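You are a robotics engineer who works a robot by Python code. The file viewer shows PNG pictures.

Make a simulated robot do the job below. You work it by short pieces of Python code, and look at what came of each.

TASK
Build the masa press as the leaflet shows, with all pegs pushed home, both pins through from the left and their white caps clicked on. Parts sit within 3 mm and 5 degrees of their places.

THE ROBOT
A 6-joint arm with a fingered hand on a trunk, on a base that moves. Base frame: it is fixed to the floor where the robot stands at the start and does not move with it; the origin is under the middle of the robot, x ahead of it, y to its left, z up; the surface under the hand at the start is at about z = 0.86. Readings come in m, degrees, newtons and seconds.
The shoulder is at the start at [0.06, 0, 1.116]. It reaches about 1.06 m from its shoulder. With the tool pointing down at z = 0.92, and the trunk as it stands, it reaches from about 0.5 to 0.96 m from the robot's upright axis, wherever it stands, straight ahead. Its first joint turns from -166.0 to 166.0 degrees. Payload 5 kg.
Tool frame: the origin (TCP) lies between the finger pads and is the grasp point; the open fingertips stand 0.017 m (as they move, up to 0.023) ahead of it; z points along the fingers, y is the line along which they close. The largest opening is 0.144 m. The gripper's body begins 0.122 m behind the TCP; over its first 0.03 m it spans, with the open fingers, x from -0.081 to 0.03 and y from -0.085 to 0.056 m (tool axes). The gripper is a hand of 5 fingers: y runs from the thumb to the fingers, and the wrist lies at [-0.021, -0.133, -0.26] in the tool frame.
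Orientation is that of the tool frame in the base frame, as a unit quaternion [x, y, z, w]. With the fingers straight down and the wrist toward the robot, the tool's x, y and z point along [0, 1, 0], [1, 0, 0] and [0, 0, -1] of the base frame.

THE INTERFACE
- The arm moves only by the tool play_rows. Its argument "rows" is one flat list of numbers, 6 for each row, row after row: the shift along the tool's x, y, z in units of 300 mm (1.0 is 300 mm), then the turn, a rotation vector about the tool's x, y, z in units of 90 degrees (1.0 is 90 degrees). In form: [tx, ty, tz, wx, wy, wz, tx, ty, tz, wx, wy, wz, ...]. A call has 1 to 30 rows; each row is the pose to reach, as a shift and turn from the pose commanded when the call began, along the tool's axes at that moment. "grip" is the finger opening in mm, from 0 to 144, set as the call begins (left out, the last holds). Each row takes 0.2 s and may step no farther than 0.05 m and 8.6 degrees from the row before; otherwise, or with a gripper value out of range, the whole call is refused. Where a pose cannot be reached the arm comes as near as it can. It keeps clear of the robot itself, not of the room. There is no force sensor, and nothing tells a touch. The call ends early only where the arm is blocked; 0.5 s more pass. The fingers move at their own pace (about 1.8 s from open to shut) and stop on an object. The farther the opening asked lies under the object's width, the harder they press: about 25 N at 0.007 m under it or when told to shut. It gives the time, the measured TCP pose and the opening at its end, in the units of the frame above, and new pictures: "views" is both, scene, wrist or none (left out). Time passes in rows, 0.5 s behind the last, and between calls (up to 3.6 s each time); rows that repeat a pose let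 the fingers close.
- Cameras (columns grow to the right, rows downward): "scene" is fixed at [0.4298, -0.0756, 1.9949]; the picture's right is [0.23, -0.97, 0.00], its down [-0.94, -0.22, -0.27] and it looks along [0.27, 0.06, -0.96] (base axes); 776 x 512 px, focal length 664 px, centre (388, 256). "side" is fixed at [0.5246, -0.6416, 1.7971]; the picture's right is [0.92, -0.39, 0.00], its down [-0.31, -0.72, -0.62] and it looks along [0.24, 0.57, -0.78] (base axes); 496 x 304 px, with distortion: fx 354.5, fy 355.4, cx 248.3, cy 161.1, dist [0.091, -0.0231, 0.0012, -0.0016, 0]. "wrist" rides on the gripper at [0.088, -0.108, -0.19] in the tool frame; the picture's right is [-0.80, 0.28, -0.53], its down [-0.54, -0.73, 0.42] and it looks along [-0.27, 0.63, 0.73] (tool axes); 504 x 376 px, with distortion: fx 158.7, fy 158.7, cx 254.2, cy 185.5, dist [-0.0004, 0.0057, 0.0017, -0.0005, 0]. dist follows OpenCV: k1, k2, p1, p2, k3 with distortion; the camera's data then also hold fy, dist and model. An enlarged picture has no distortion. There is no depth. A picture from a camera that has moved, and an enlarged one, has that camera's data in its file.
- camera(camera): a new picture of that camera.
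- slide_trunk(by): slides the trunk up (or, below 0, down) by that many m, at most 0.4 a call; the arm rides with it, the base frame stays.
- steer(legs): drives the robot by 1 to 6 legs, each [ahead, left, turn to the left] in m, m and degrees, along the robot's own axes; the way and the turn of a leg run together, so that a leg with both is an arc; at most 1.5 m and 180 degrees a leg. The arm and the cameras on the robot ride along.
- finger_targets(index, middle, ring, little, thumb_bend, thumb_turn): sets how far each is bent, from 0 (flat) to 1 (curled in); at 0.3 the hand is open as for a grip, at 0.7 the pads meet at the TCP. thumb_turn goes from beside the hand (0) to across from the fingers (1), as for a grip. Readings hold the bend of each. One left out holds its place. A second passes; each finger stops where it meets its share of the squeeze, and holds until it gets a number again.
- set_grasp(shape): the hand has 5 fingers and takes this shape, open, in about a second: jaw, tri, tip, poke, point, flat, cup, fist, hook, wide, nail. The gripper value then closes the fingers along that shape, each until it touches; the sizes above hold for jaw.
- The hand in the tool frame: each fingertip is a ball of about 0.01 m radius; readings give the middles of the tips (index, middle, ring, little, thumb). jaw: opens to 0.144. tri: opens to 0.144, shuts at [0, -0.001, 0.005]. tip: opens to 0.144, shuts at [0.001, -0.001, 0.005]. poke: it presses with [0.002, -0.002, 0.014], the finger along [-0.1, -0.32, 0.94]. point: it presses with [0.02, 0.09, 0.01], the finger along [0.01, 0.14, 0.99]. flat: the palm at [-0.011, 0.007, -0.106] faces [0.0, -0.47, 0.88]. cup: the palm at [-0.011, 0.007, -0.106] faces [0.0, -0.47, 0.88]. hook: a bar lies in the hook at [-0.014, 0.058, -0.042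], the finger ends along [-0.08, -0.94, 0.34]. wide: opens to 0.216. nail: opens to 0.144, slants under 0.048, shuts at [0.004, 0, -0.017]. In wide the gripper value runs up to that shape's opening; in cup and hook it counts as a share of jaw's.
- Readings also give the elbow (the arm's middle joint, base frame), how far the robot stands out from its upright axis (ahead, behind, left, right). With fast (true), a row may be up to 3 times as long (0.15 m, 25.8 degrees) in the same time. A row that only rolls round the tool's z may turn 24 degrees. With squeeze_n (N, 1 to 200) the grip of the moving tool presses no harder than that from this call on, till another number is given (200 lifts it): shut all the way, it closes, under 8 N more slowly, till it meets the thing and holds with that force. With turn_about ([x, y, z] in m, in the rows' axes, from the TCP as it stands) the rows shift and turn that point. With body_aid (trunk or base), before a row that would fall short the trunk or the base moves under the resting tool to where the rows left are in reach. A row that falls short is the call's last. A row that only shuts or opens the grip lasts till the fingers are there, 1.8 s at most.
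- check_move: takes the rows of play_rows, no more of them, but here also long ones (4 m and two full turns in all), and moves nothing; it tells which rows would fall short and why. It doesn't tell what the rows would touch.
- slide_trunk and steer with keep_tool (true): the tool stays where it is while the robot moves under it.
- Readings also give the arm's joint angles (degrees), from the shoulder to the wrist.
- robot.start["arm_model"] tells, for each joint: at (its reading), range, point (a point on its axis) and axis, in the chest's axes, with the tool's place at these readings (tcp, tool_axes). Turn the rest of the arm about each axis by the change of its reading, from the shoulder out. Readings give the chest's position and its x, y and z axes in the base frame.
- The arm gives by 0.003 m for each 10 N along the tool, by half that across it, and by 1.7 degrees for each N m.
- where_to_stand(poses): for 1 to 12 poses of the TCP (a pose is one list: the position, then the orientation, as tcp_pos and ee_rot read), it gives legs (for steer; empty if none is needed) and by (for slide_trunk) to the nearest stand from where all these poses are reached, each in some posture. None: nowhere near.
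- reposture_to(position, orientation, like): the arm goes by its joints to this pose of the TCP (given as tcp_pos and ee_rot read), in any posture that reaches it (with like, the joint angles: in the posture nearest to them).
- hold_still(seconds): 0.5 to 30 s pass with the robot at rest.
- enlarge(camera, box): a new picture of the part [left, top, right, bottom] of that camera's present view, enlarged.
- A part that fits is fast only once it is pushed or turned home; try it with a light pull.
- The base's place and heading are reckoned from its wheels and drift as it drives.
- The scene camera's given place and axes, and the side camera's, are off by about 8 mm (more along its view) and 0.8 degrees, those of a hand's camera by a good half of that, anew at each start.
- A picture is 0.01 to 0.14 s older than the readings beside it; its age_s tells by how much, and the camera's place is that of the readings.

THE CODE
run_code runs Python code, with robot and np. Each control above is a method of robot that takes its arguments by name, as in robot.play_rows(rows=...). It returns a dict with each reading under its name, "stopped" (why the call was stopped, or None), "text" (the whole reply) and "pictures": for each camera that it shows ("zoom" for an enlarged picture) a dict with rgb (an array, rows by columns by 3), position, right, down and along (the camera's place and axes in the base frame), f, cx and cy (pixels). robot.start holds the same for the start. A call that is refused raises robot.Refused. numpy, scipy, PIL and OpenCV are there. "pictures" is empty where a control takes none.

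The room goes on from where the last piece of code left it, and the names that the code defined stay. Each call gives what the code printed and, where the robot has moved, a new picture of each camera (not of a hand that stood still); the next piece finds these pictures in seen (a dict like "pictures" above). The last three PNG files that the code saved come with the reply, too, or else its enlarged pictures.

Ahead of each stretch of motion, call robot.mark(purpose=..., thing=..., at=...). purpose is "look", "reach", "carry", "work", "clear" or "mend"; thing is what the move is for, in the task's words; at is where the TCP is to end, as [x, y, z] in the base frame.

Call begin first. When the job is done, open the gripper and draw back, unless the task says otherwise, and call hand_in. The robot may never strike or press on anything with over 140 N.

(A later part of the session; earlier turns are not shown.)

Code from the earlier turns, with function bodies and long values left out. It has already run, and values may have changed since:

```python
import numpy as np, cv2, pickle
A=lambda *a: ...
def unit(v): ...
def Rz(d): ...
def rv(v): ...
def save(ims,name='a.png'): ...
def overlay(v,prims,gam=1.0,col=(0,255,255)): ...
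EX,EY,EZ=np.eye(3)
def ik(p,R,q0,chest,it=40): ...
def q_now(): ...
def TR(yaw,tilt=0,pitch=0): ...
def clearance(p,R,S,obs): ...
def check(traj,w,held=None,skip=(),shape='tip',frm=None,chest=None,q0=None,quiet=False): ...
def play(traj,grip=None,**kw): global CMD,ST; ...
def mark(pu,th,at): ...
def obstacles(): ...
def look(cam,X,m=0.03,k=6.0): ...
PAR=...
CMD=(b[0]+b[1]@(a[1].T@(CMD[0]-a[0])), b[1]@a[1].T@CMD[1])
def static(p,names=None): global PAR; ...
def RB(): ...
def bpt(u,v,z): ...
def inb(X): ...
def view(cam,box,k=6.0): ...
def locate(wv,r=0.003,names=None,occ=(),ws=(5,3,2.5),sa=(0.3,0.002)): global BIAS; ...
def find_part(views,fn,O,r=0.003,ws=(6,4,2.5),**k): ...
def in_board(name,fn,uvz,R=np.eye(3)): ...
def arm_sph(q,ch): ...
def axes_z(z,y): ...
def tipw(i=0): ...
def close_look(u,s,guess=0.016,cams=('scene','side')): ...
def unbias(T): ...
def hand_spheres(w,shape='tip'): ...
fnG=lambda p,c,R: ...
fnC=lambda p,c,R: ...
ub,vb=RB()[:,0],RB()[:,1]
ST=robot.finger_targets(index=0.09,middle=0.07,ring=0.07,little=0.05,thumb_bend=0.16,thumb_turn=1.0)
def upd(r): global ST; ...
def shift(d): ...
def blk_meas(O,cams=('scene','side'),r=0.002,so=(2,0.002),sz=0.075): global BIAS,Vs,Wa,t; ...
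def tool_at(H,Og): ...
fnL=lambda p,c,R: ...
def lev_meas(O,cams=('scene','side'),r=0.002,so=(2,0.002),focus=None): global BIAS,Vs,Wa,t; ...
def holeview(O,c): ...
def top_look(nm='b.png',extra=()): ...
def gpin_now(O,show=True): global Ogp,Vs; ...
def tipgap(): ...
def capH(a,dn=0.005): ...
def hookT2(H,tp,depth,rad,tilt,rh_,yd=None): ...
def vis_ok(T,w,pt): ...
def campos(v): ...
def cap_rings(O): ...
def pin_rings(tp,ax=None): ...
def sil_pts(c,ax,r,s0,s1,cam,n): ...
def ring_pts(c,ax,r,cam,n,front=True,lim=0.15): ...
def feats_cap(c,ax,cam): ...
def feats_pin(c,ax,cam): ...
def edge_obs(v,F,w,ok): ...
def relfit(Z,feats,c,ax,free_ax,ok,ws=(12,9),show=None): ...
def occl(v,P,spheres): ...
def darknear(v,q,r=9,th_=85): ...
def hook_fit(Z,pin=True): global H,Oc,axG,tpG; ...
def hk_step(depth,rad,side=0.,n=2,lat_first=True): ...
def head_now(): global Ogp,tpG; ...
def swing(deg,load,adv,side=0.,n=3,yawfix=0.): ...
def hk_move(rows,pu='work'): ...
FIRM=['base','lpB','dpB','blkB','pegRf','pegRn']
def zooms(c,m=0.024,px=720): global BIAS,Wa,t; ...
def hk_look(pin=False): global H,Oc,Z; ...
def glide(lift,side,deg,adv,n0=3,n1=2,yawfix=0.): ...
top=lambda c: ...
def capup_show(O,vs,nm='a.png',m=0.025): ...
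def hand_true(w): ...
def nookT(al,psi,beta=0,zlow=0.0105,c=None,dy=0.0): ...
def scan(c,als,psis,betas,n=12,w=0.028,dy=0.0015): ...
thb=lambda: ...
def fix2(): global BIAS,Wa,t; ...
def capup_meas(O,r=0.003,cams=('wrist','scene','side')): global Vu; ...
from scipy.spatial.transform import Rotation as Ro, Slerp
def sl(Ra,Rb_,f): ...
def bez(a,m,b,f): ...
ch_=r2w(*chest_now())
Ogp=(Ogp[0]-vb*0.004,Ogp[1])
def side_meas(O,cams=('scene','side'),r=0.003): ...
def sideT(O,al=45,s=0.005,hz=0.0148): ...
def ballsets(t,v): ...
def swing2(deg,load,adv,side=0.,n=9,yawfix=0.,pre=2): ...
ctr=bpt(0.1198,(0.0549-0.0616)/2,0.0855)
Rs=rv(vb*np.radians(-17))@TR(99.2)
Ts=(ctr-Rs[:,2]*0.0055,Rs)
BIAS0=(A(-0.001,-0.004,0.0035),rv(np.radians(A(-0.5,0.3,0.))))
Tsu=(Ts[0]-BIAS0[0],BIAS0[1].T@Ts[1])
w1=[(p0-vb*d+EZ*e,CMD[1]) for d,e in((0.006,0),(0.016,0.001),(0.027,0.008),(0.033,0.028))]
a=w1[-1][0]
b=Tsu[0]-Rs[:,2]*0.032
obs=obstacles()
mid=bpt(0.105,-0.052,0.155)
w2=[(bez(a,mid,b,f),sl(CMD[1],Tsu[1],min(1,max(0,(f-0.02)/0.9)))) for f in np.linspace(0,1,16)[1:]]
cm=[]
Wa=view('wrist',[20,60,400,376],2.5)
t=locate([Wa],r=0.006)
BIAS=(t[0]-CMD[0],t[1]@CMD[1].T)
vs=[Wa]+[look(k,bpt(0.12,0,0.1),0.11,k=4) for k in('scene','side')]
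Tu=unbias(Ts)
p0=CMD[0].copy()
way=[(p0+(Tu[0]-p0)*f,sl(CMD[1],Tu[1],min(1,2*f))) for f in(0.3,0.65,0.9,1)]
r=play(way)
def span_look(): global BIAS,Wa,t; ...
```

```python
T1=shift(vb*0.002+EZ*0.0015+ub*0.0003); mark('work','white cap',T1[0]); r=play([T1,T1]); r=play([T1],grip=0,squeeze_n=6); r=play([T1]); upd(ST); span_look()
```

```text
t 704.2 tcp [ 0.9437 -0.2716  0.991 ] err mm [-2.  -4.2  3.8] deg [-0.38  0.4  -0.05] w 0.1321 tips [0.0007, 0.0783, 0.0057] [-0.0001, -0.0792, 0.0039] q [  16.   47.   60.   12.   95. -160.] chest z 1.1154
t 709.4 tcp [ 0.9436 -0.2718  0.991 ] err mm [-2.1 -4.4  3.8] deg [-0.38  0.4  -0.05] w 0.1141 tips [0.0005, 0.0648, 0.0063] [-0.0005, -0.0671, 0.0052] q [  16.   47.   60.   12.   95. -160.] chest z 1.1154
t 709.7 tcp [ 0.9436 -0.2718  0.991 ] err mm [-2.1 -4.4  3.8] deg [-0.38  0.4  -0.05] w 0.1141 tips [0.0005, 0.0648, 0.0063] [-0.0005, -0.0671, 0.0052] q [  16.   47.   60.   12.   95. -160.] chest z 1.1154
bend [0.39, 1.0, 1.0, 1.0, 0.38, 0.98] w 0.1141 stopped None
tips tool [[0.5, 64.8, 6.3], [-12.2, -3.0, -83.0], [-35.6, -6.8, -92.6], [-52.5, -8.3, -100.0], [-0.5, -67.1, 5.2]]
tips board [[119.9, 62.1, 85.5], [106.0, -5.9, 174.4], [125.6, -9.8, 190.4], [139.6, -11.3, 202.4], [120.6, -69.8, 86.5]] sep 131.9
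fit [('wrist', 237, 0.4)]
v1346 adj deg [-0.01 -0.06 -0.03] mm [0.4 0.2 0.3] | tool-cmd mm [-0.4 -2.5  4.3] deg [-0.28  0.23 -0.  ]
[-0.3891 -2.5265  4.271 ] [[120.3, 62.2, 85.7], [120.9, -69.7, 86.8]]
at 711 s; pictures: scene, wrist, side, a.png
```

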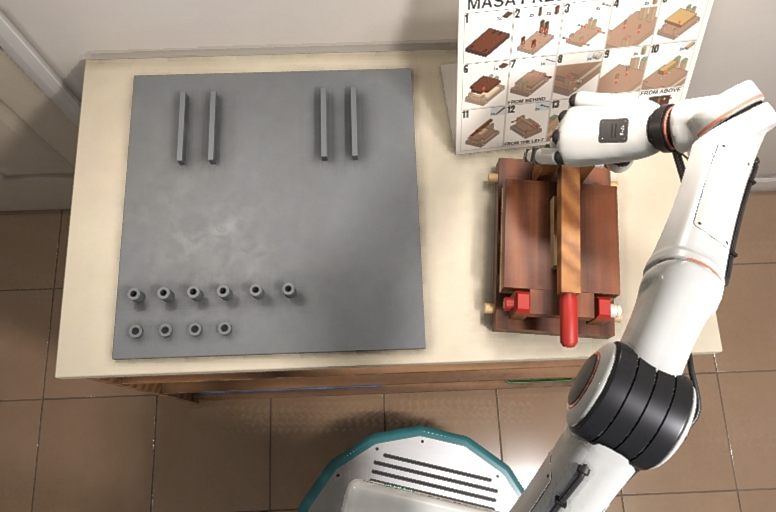

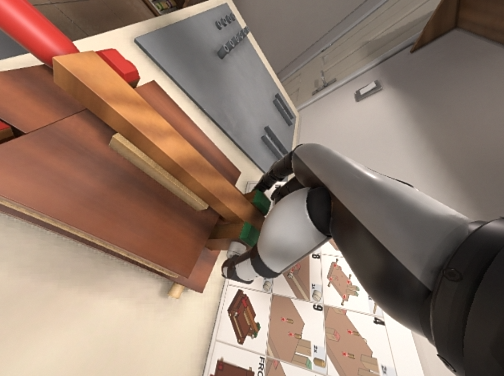

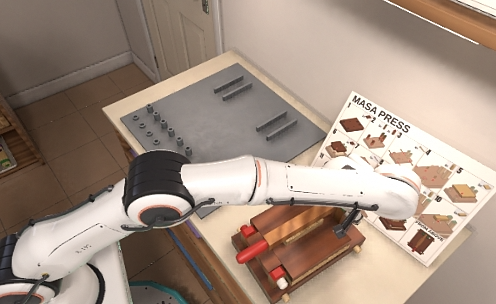

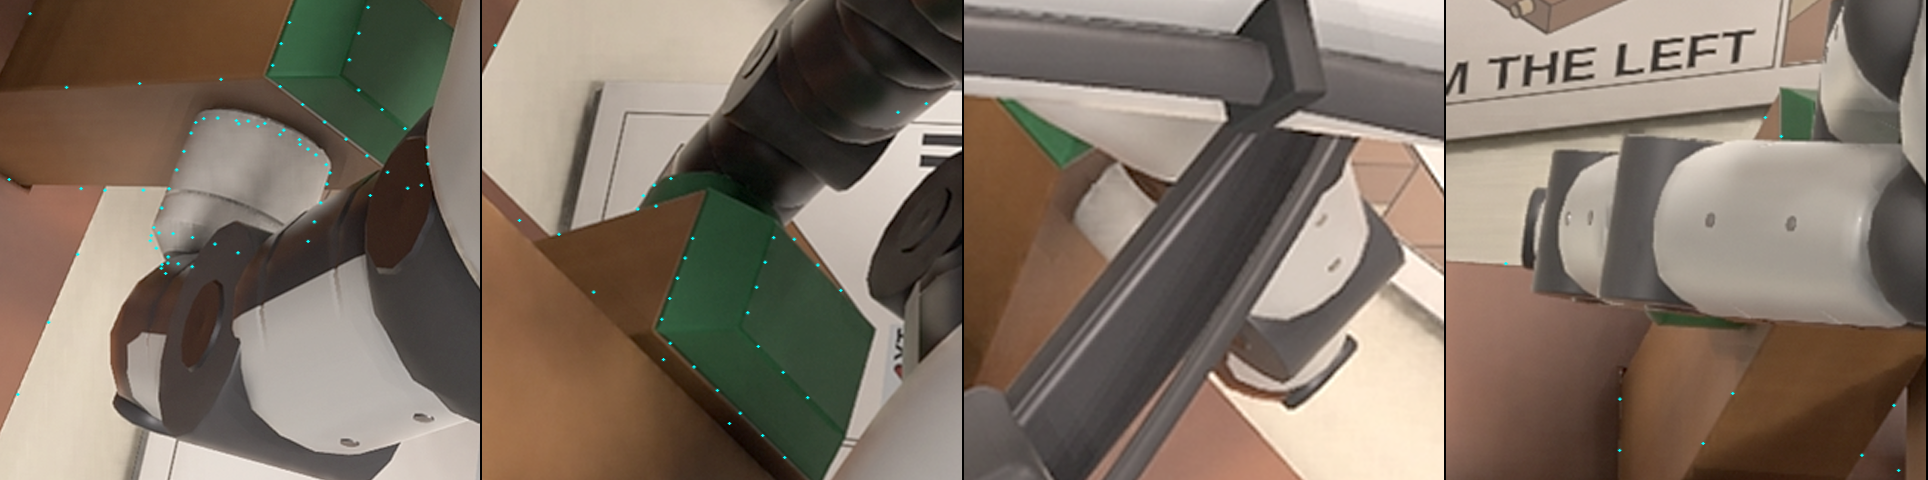

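```python
r=play([CMD]*3,grip=0,squeeze_n=25); upd(ST); span_look()
```

```text
t 714.4 tcp [ 0.9435 -0.2716  0.9908] err mm [-2.2 -4.2  3.6] deg [-0.74  0.38  0.01] w 0.1099 tips [0.0, 0.0644, 0.0055] [0.0003, -0.0658, 0.0044] q [  16.   46.   60.   12.   95. -160.] chest z 1.1153
bend [0.4, 1.0, 1.0, 1.0, 0.4, 0.99] w 0.1099 stopped None
tips tool [[0.0, 64.4, 5.5], [-12.2, -3.0, -83.0], [-35.6, -6.8, -92.6], [-52.5, -8.3, -100.0], [0.3, -65.8, 4.4]]
tips board [[120.6, 61.8, 86.6], [106.3, -5.7, 174.7], [125.8, -9.6, 190.7], [139.8, -11.1, 202.7], [119.9, -68.4, 87.3]] sep 130.2
fit [('wrist', 236, 0.38)]
v1351 adj deg [-0.37 -0.03 -0.03] mm [-0.   0.1 -0.2] | tool-cmd mm [-0.4 -2.4  4.1] deg [-0.64  0.2  -0.04]
[-0.4227 -2.4362  4.065 ] [[120.6, 61.9, 86.0], [119.9, -68.3, 87.5]]
at 716 s; pictures: scene, wrist, side, a.png
```

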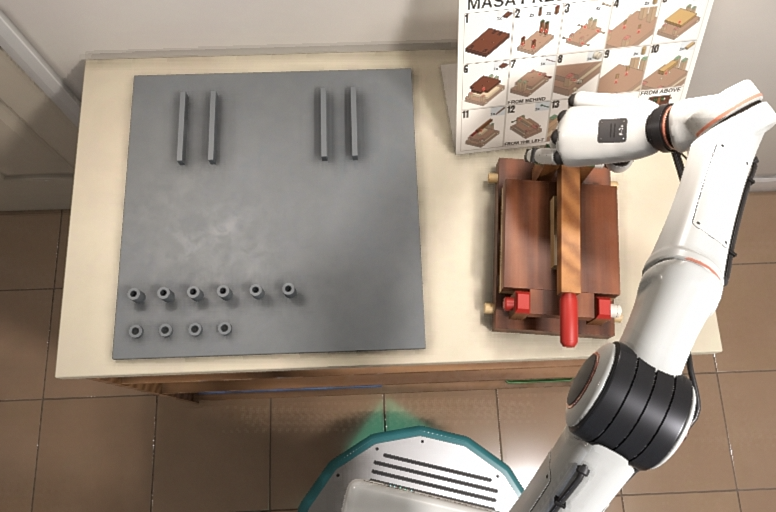

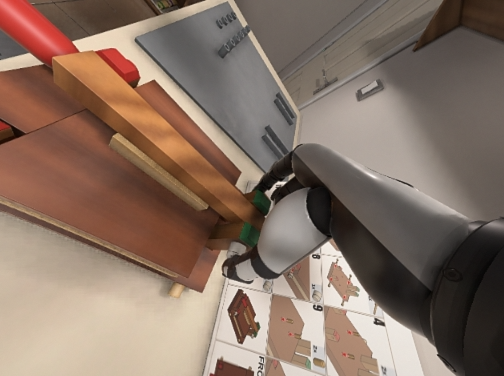

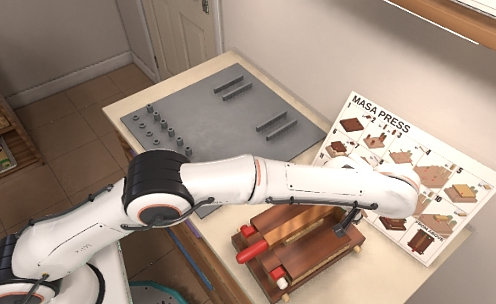

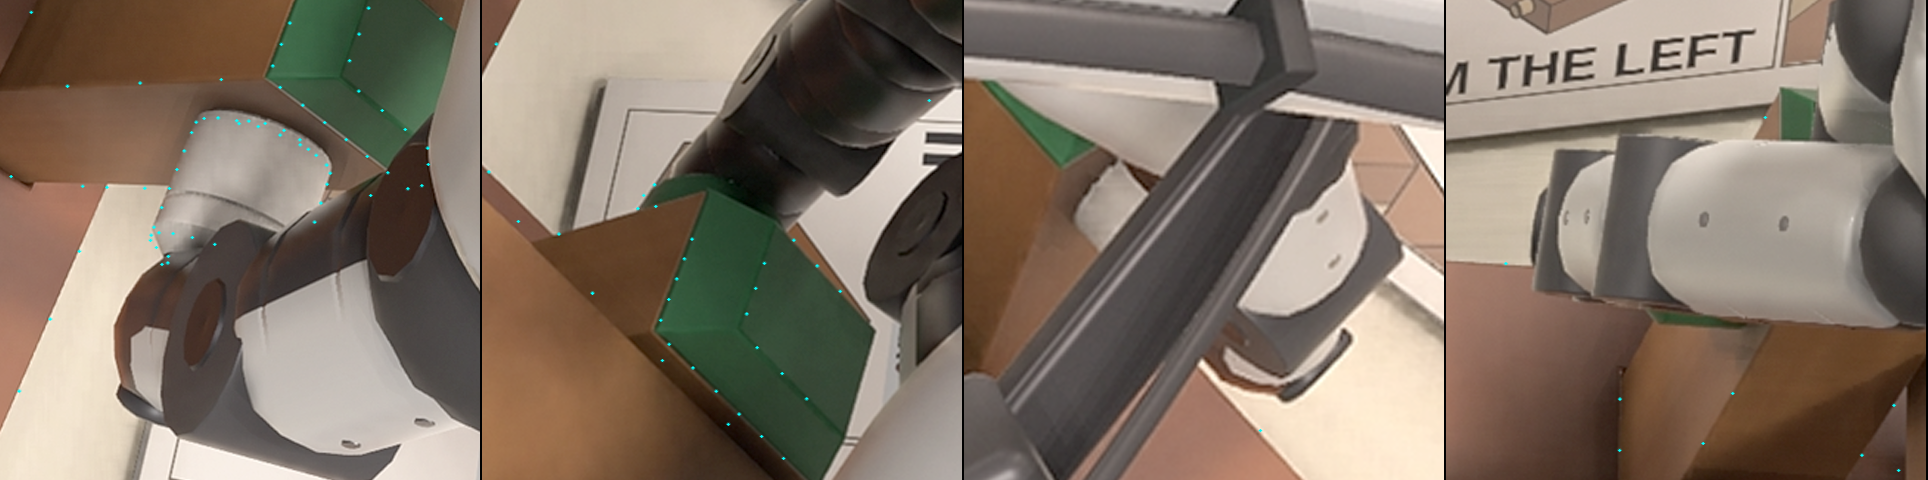

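```python
def capG_meas(O,cams=('wrist',),show=True):
    vs=[look(k,O[0]+O[1][:,2]*0.01,0.035,k=6) for k in cams]
    O=find_part(vs,fnC,O,r=0.0012,ws=(4,3,2.5),so=(0.5,0.0005),names=['postGR'],piv=O[0]+O[1][:,2]*0.01)
    print('cap end',(inb(O[0])*1e3).round(2),'mouth',(inb(O[0]+O[1][:,2]*0.02)*1e3).round(2))
    return O,vs
O_=(bpt(0.12,-0.0604,0.0858),axes_z(vb,EZ))
in_board('capG',fnC,inb(O_[0]),RB().T@O_[1]); Ogp=(bpt(0.12,0.0533,0.0858),Ogp[1]); in_board('pinG',fnG,inb(Ogp[0]),RB().T@Ogp[1])
c1=bpt(0.12,-0.048,0.087); c2=bpt(0.115,0.047,0.08)
vs=[look('wrist',c1,0.025,k=6).around(c1,0.02,640),look('wrist',c2,0.025,k=6).around(c2,0.025,640),look('scene',c2,0.025,k=6).around(c2,0.02,640)]
save([overlay(v,static(PAR),0.65) for v in vs],'a.png')
```

```text
at 718 s; pictures: a.png
```

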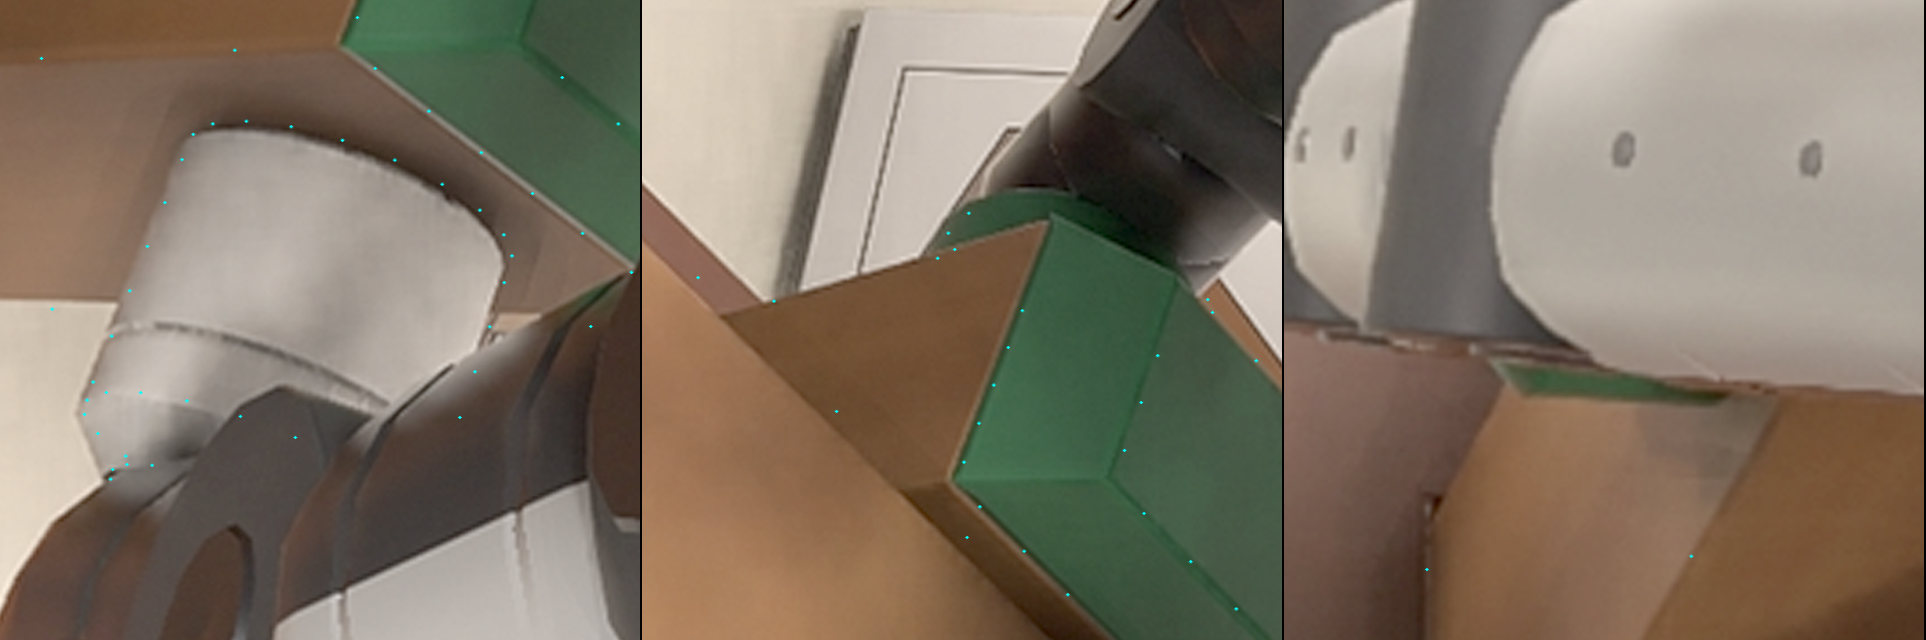

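```python
r=play([CMD]*3,grip=0,squeeze_n=45); upd(ST)
Wa=view('wrist',[20,60,400,376],2.5); t=locate([Wa],r=0.003,names=FIRM)
vs=[look('wrist',c1,0.025,k=6).around(c1,0.02,640),look('wrist',c2,0.025,k=6).around(c2,0.025,640),look('scene',c2,0.025,k=6).around(c2,0.02,640)]
save([overlay(v,static(PAR),0.65) for v in vs],'a.png')
```

```text
t 720.6 tcp [ 0.9436 -0.2716  0.9908] err mm [-2.1 -4.2  3.6] deg [-0.74  0.38  0.01] w 0.1099 tips [0.0, 0.0632, 0.0065] [0.0003, -0.0658, 0.0044] q [  16.   46.   61.   12.   95. -160.] chest z 1.1154
bend [0.4, 1.0, 1.0, 1.0, 0.4, 0.99] w 0.1099 stopped None
tips tool [[0.0, 63.2, 6.5], [-12.0, -3.2, -83.9], [-35.6, -6.8, -92.6], [-52.5, -8.3, -100.0], [0.3, -65.8, 4.4]]
tips board [[120.9, 60.7, 85.0], [105.9, -5.3, 175.3], [125.9, -8.9, 190.5], [139.9, -10.3, 202.5], [119.9, -68.3, 87.5]] sep 129.0
fit [('wrist', 237, 0.39)]
v1359 adj deg [-0.04 -0.01  0.  ] mm [-0.  0. -0.] | tool-cmd mm [-0.4 -2.4  4. ] deg [-0.68  0.19 -0.03]
at 722 s; pictures: scene, wrist, side, a.png
```

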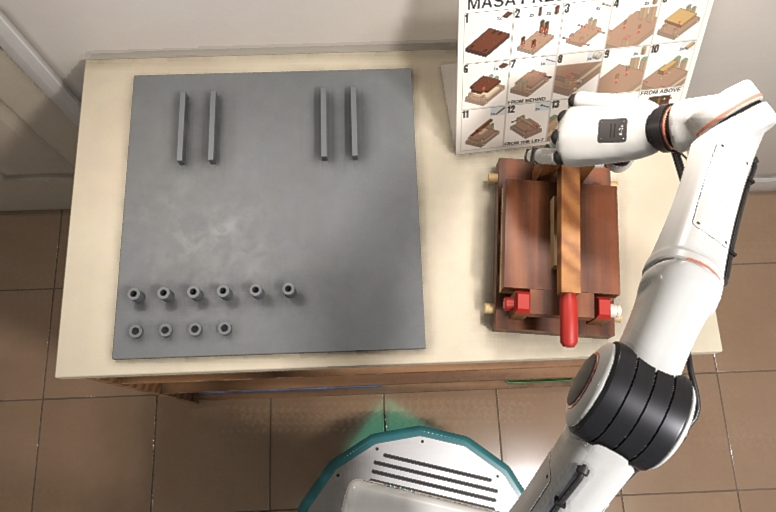

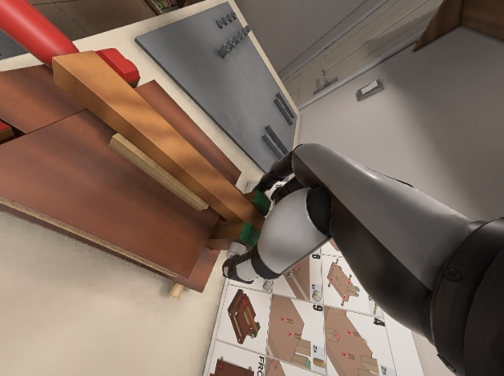

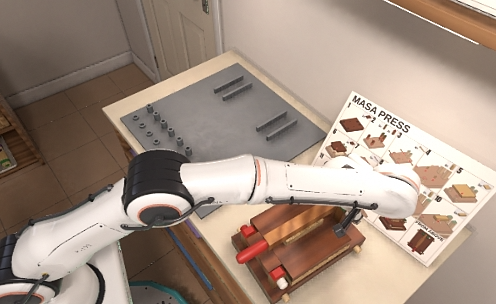

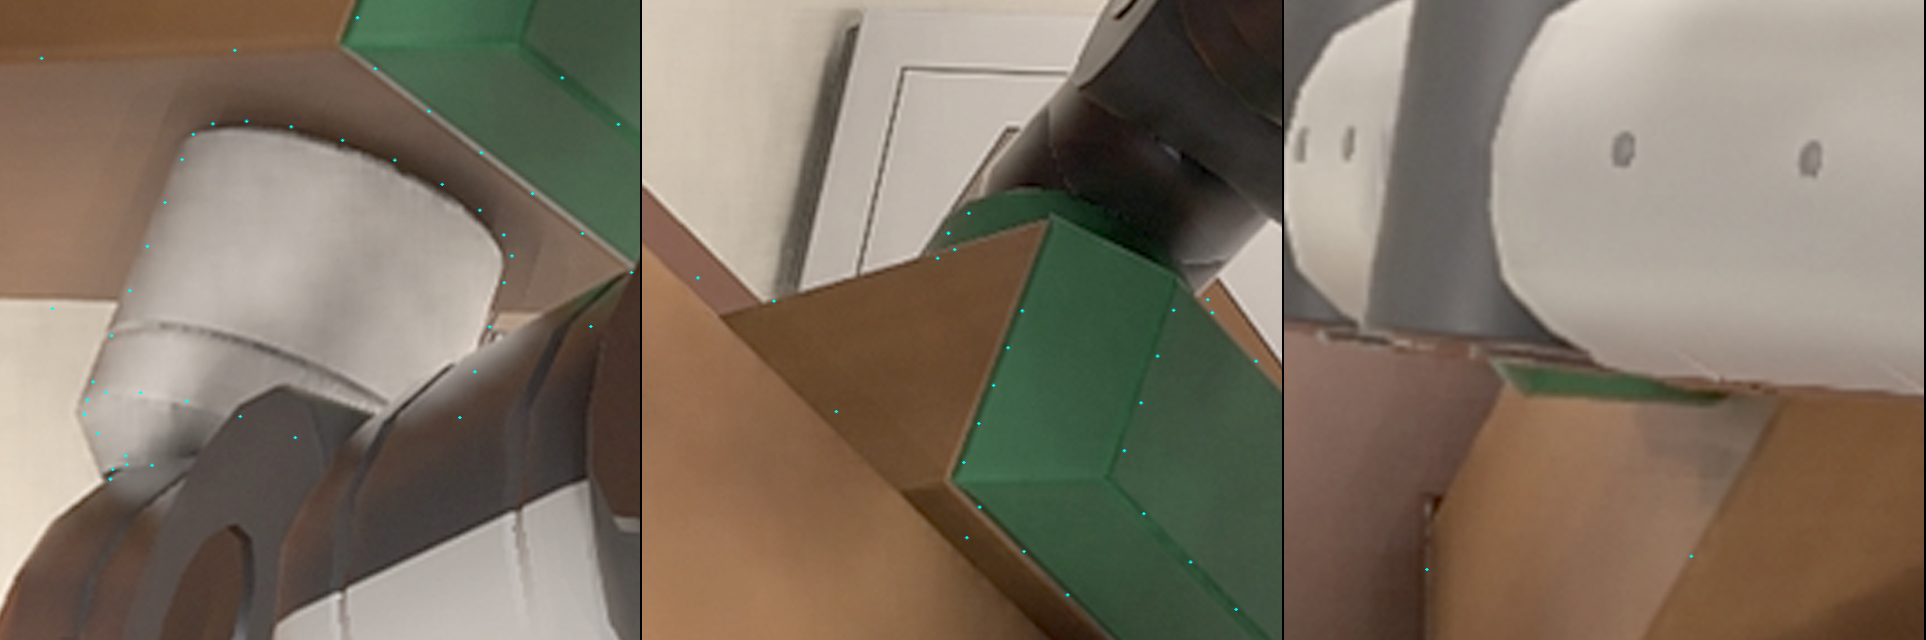

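```python
BIAS=(t[0]-CMD[0],t[1]@CMD[1].T); R_=BIAS[1]@CMD[1]; wt=0.124
thT=A(0,-(wt/2+0.0103),0.0042)
def thumbT(v_,z_,u_=0.1195): return unbias((bpt(u_,v_,z_)-R_@thT,R_))
for v_ in(-0.053,-0.054,-0.055):
    T=thumbT(v_,0.0855+0.011+0.0105); c=clearance(T[0]+BIAS[0],R_,np.array(hand_spheres(wt,'tip')),obstacles()); print(v_,{k:round(x*1e3,1) for k,x in c.items() if x<0.03})
```

```text
-0.053 {'postGL': 29.5, 'postGR': 3.7, 'levB': 29.5, 'pinG': 5.5, 'capG': 0.6}
-0.054 {'postGL': 29.5, 'postGR': 4.6, 'pinG': 5.5, 'capG': 0.6}
-0.055 {'postGL': 29.5, 'postGR': 5.6, 'pinG': 5.6, 'capG': 0.6}
at 722 s; pictures: none, as the robot has not moved
```

```python
mark('clear','white cap',CMD[0]); r=play([CMD],grip=0,squeeze_n=5); r=play([CMD]*2,grip=124); upd(ST)
T=thumbT(-0.0545,0.1095); p0=CMD[0].copy(); d=T[0]-p0; lat=d*A(1,1,0)
way=[(p0+EZ*0.008,CMD[1]),(p0+EZ*0.019+lat*0.1,CMD[1]),(p0+EZ*0.027+lat*0.45,CMD[1]),(p0+EZ*0.027+lat*0.85,CMD[1]),(T[0],CMD[1])]
for W in way:
    c=clearance(W[0]+BIAS[0],R_,hand_true(wt),obstacles()); k=min(c,key=c.get); print(k,round(c[k]*1e3,1),end=' | ')
mark('reach','white cap',T[0]); r=play(way); upd(ST)
def cap_now():
    global Wa,t,BIAS,vs
    Wa=view('wrist',[20,60,400,376],2.5); t=locate([Wa],r=0.003,names=FIRM); BIAS=(t[0]-CMD[0],t[1]@CMD[1].T); print(BIAS[0]*1e3,[np.round(inb(tipw(i))*1000,1).tolist() for i in (0,4)])
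    c1=bpt(0.12,-0.05,0.095); c2=bpt(0.118,0.045,0.088)
    vs=[look('wrist',c1,0.03,k=6).around(c1,0.026,640),look('wrist',c2,0.03,k=6).around(c2,0.026,640),look('side',c1,0.03,k=6).around(c1,0.026,640)]
    save([overlay(v,static(PAR),0.65) for v in vs],'a.png')
cap_now()
```

```text
t 723.0 tcp [ 0.9436 -0.2716  0.9909] err mm [-2.1 -4.2  3.7] deg [-0.74  0.38  0.01] w 0.1109 tips [-0.0001, 0.0648, 0.0056] [0.0003, -0.0658, 0.0044] q [  16.   46.   61.   12.   95. -160.] chest z 1.1154
t 724.7 tcp [ 0.9436 -0.2716  0.9908] err mm [-2.1 -4.2  3.6] deg [-0.74  0.38  0.01] w 0.1227 tips [0.0002, 0.072, 0.0063] [-0.0005, -0.0725, 0.0034] q [  16.   46.   60.   12.   95. -160.] chest z 1.1154
bend [0.35, 0.93, 0.95, 0.96, 0.36, 0.98] w 0.1227 stopped None
tips tool [[0.2, 72.0, 6.3], [-12.2, -5.5, -66.6], [-34.7, -10.4, -78.7], [-51.8, -11.9, -87.8], [-0.5, -72.5, 3.4]]
tips board [[120.6, 69.5, 85.0], [111.1, -7.6, 158.8], [129.1, -12.4, 177.0], [142.7, -13.9, 190.7], [120.3, -75.0, 88.8]] sep 144.5
capG 4.4 | capG 6.4 | capG 8.1 | capG 6.6 | capG 1.2 | t 726.2 tcp [ 0.9384 -0.2498  1.0124] err mm [-3.6 -2.3  3.6] deg [-0.85  0.37 -0.01] w 0.1227 tips [0.0002, 0.072, 0.0063] [-0.0005, -0.0725, 0.0034] q [  15.   44.   62.   12.   95. -158.] chest z 1.1154
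bend [0.35, 0.93, 0.95, 0.96, 0.36, 0.98] w 0.1227 stopped None
tips tool [[0.2, 72.0, 6.3], [-12.2, -5.5, -66.6], [-34.7, -10.4, -78.7], [-51.8, -11.9, -87.8], [-0.5, -72.5, 3.4]]
tips board [[120.1, 89.8, 106.7], [110.5, 12.7, 180.4], [128.5, 7.9, 198.6], [142.2, 6.4, 212.3], [119.7, -54.7, 110.4]] sep 144.5
fit [('wrist', 162, 0.4)]
v1363 adj deg [-0.07  0.19  0.07] mm [-1.   0.8 -0.1] | tool-cmd mm [-1.4 -1.6  4. ] deg [-0.76  0.37  0.03]
[-1.4355 -1.6177  3.954 ] [[119.1, 90.7, 106.5], [119.0, -53.7, 110.4]]
at 726 s; pictures: scene, wrist, side, a.png
```

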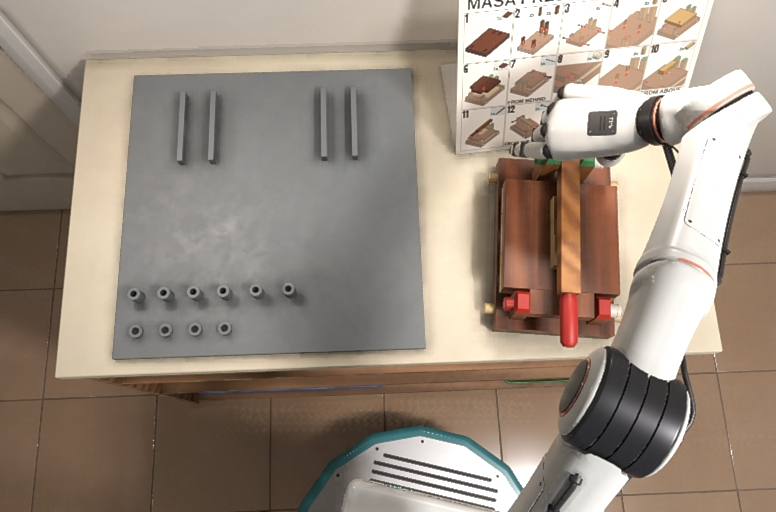

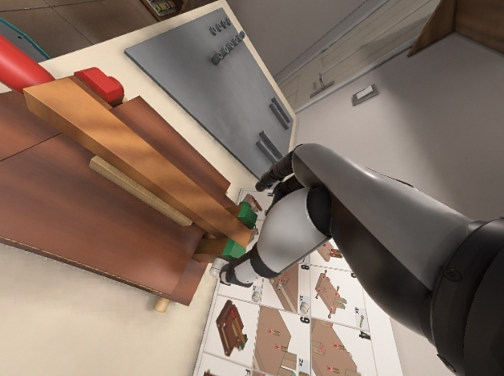

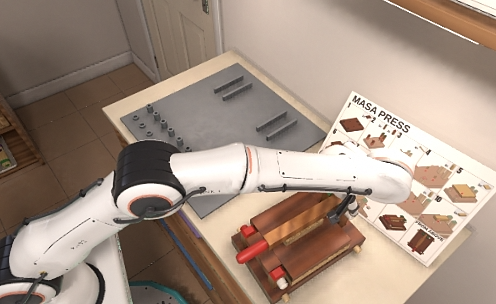

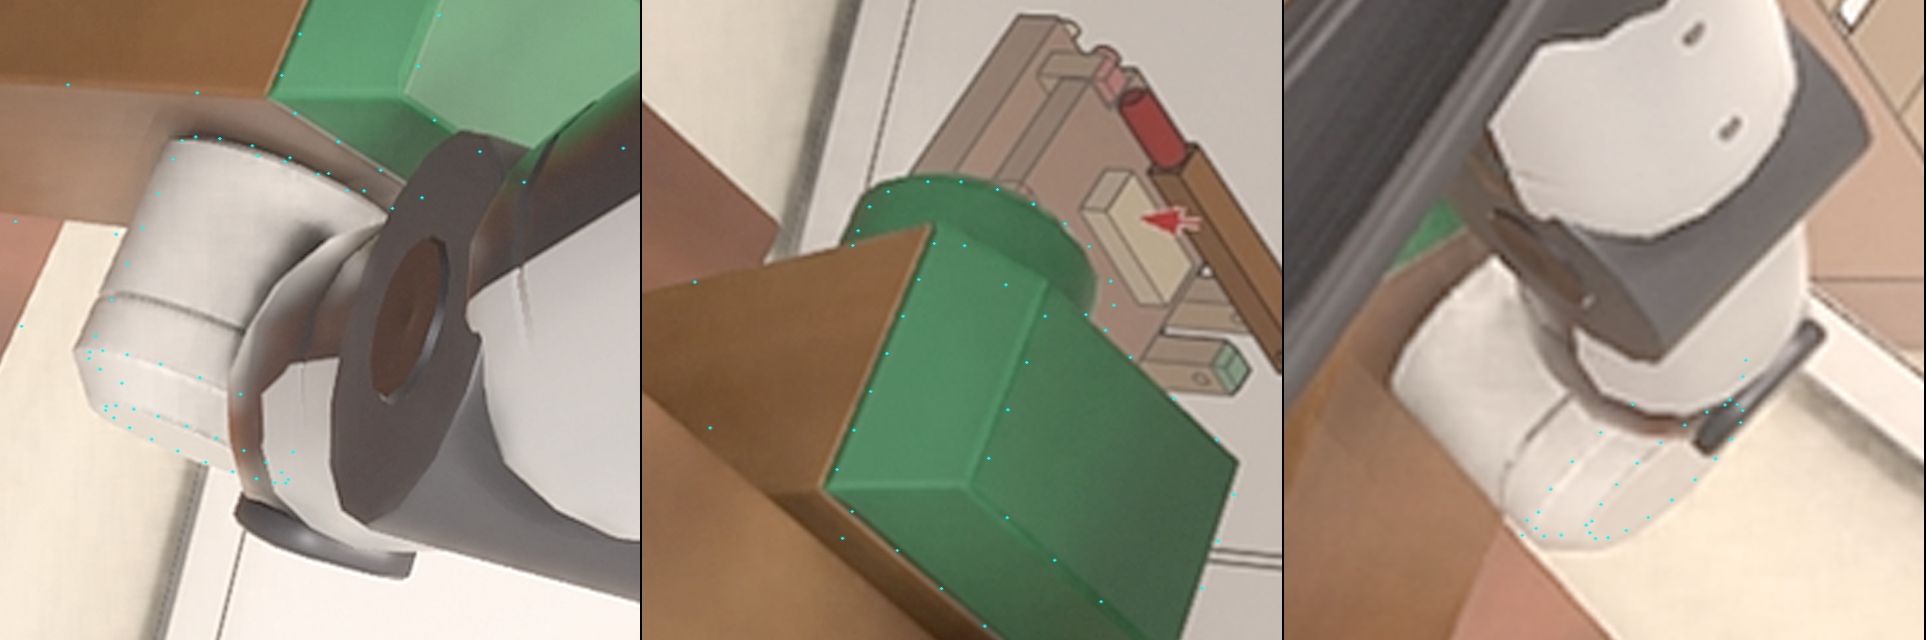

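```python
p0=CMD[0].copy(); dn=-EZ*0.0052+ub*0.0006
way=[(p0+dn*0.6,CMD[1]),(p0+dn,CMD[1]),(p0+dn,CMD[1])]+[(p0+dn-vb*d,CMD[1]) for d in(0.0015,0.003,0.0045,0.006)]
mark('work','white cap',way[-1][0]); r=play(way); upd(ST); cap_now()
```

```text
t 728.0 tcp [ 0.9408 -0.2547  1.0072] err mm [-2.7 -1.4  3.6] deg [-1.07  0.35 -0.04] w 0.1226 tips [0.0002, 0.072, 0.0063] [-0.0006, -0.0715, 0.0044] q [  15.   44.   62.   12.   95. -158.] chest z 1.1154
bend [0.35, 0.93, 0.95, 0.96, 0.36, 0.98] w 0.1226 stopped None
tips tool [[0.2, 72.0, 6.3], [-12.2, -5.5, -66.6], [-34.7, -10.4, -78.7], [-51.8, -11.9, -87.8], [-0.6, -71.5, 4.4]]
tips board [[119.7, 84.7, 101.3], [110.5, 7.7, 175.2], [128.5, 2.9, 193.3], [142.3, 1.5, 207.0], [120.0, -58.8, 104.2]] sep 143.5
fit [('wrist', 178, 0.41)]
v1367 adj deg [-0.24 -0.2  -0.03] mm [0.  0.5 0.7] | tool-cmd mm [-1.4 -1.2  4.7] deg [-1.    0.17 -0.  ]
[-1.397  -1.1616  4.6833] [[119.9, 85.1, 101.7], [120.0, -58.3, 105.3]]
at 728 s; pictures: scene, wrist, side, a.png
```

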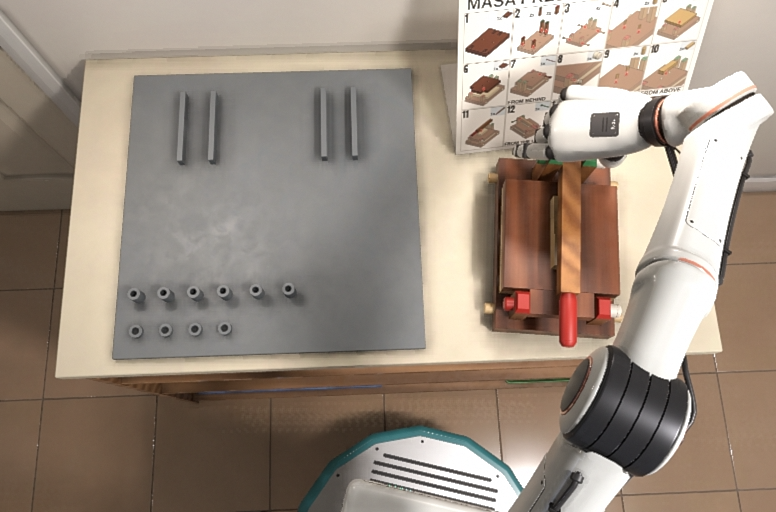

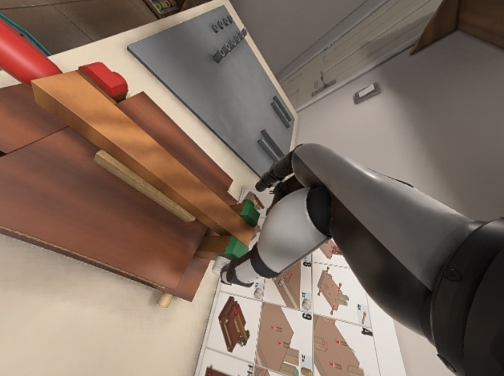

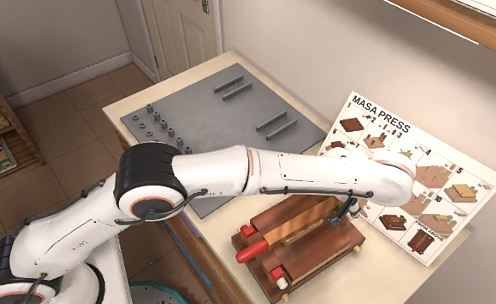

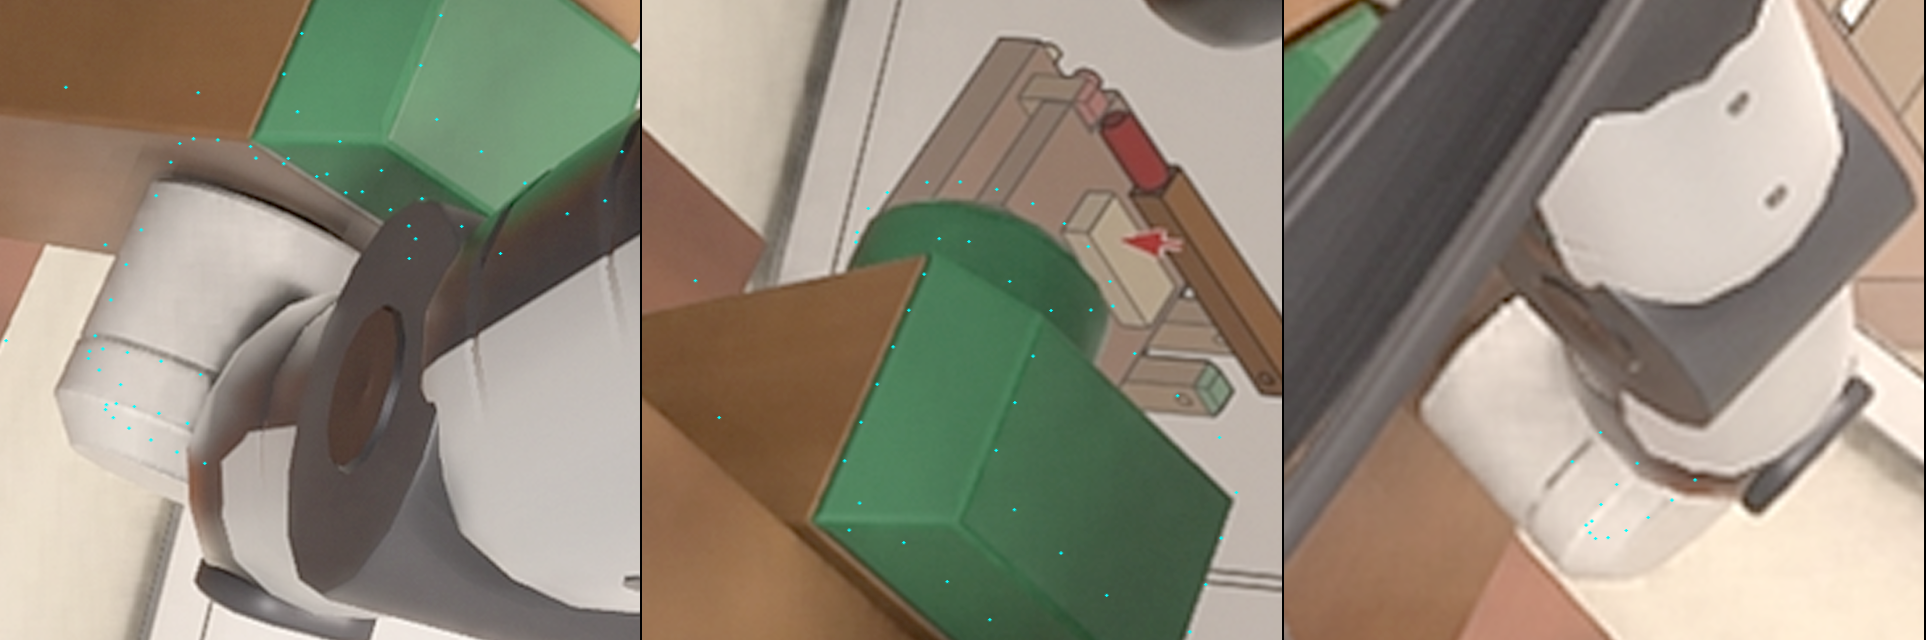

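```python
p0=CMD[0].copy()
way=[(p0+vb*d+EZ*e,CMD[1]) for d,e in((0.0015,0),(0.003,0),(0.0043,0.0003),(0.0048,0.001),(0.0048,0.003),(0.0045,0.007))]
mark('clear','white cap',way[-1][0]); r=play(way); cap_now()
```

```text
t 729.6 tcp [ 0.9416 -0.2521  1.0133] err mm [-1.2 -3.2  2.7] deg [-0.86  0.48 -0.01] w 0.1242 tips [0.0002, 0.072, 0.0063] [0.0007, -0.0737, 0.0044] q [  15.   44.   62.   12.   95. -158.] chest z 1.1153
fit [('wrist', 165, 0.39)]
v1371 adj deg [0.14 0.1  0.03] mm [ 0.4 -0.3 -1.3] | tool-cmd mm [-1.  -1.4  3.4] deg [-0.86  0.27  0.03]
[-0.9925 -1.4143  3.3808] [[120.2, 89.3, 107.6], [119.2, -56.3, 110.5]]
at 730 s; pictures: scene, wrist, side, a.png
```

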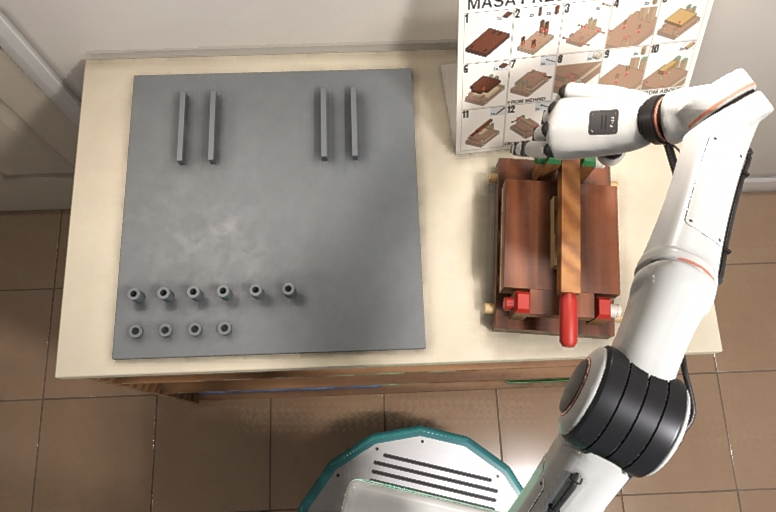

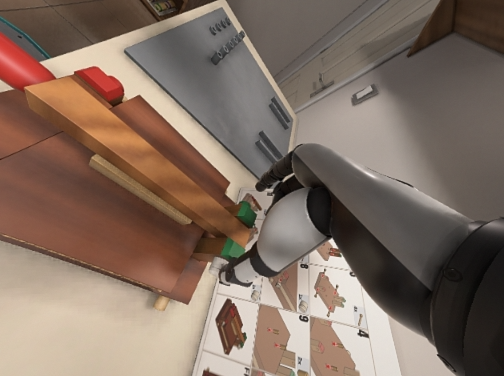

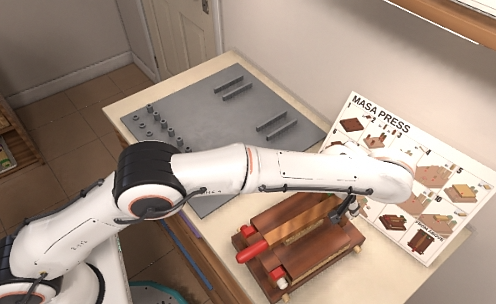

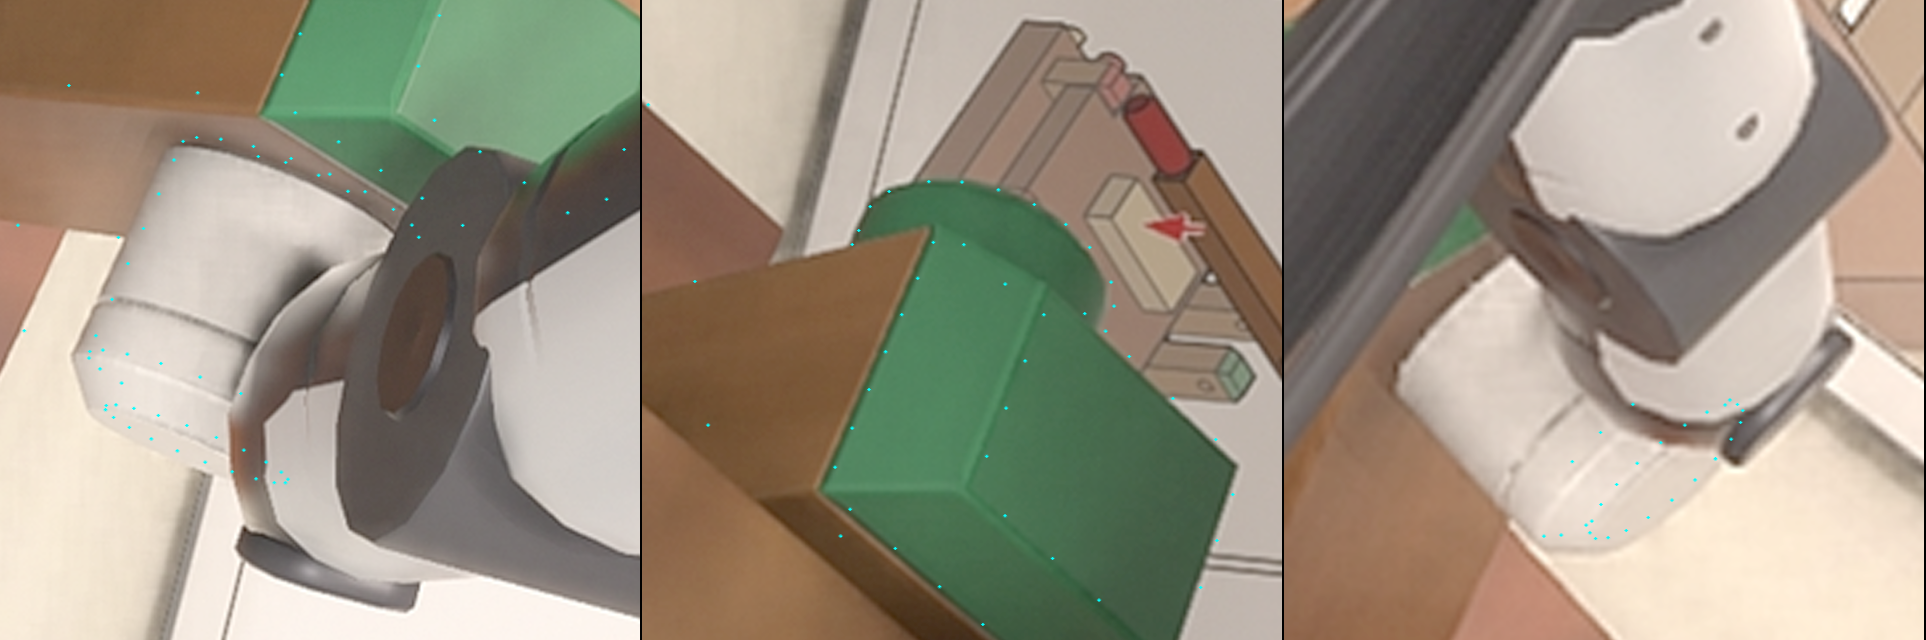

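```python
ims=[]
for u in(-0.12,0.12):
    for s in(1,-1):
        print(u,s,end=' ')
        try: close_look(u,s,cams=('scene',))
        except Exception as e: print('err',e)
        c=bpt(u,s*0.11,-PAR['sh_d']); v=look('scene',c,0.025,k=6); ims.append(overlay(v.around(c,0.022,480),static(PAR),0.7))
save(ims,'a.png')
```

```text
-0.12 1 fit [('scene', 244, 0.68)]
part d: deg [-0.02 -0.    0.05] mm [ 0.1 -0.1  0. ] sd [0.5  0.5  0.48] [0.19 0.33 0.49]
OUT 14.5 du 0.1 dz 0.0
-0.12 -1 fit [('scene', 248, 0.69)]
part d: deg [-0.03 -0.01 -0.03] mm [-0.1  0.3 -0.1] sd [0.49 0.5  0.49] [0.2  0.2  0.47]
OUT 15.8 du -0.1 dz -0.1
0.12 1 fit [('scene', 184, 0.51)]
part d: deg [-0.05 -0.01 -0.13] mm [0.4 0.1 0.1] sd [0.44 0.5  0.46] [0.23 0.1  0.46]
OUT 16.4 du 0.4 dz 0.1
0.12 -1 fit [('scene', 120, 0.59)]
part d: deg [ 0.04  0.01 -0.01] mm [ 0.1 -0.1  0.1] sd [0.49 0.5  0.49] [0.26 0.18 0.44]
OUT 16.2 du 0.1 dz 0.1
at 730 s; pictures: a.png
```

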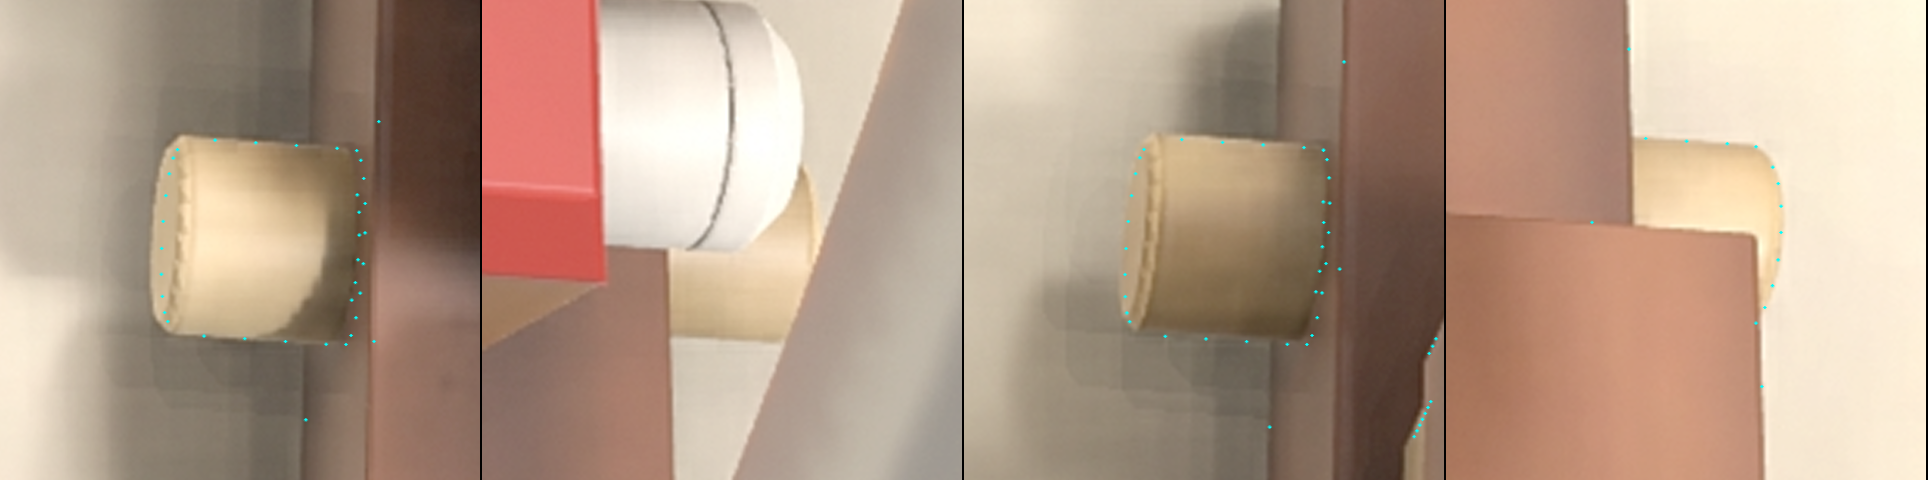

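```python
cams_={'scene':A(0.4298,-0.0756,1.9949),'side':A(0.5246,-0.6416,1.7971)}
pts=[bpt(u,v,z) for u in(-0.2,-0.12,0,0.15) for v in(-0.12,0,0.12) for z in(-0.02,0.1)]
def occl_margin(q,T):
    S=np.array(arm_sph(q,ch_)); Hh=hand_true(0.12); S=np.vstack([S,np.c_[T[0]+Hh[:,:3]@T[1].T,Hh[:,3]]]); o={}
    for k,c in cams_.items():
        m=9
        for p in pts:
            d=unit(p-c); X=S[:,:3]-c; m=min(m,(np.linalg.norm(X-np.outer(X@d,d),axis=1)-S[:,3]).min())
        o[k]=round(m*1e3)
    return o
for P_,yw in(((0.78,0.05,1.12),-45),((0.75,0.12,1.12),-45),((0.72,0.18,1.12),-45),((0.75,0.12,1.12),-20)):
    R=Rz(yw)@CMD[1]; T=(A(P_),R); q,e=ik(T[0],T[1],q_now(),ch_,200); print(P_,yw,q.round(),round(e,4),occl_margin(q,T))
```

```text
(0.78, 0.05, 1.12) -45 [-26.   1. 107.  -1.  36. -49.] 0.0 {'scene': -16, 'side': 196}
(0.75, 0.12, 1.12) -45 [-35.   3. 105. -13.  36. -31.] 0.0 {'scene': 27, 'side': 265}
(0.72, 0.18, 1.12) -45 [-43.   5. 103. -23.  38. -17.] 0.0 {'scene': 62, 'side': 268}
(0.75, 0.12, 1.12) -20 [-28.   5. 103.  19.  46. -87.] 0.0 {'scene': -9, 'side': 245}
at 730 s; pictures: none, as the robot has not moved
```

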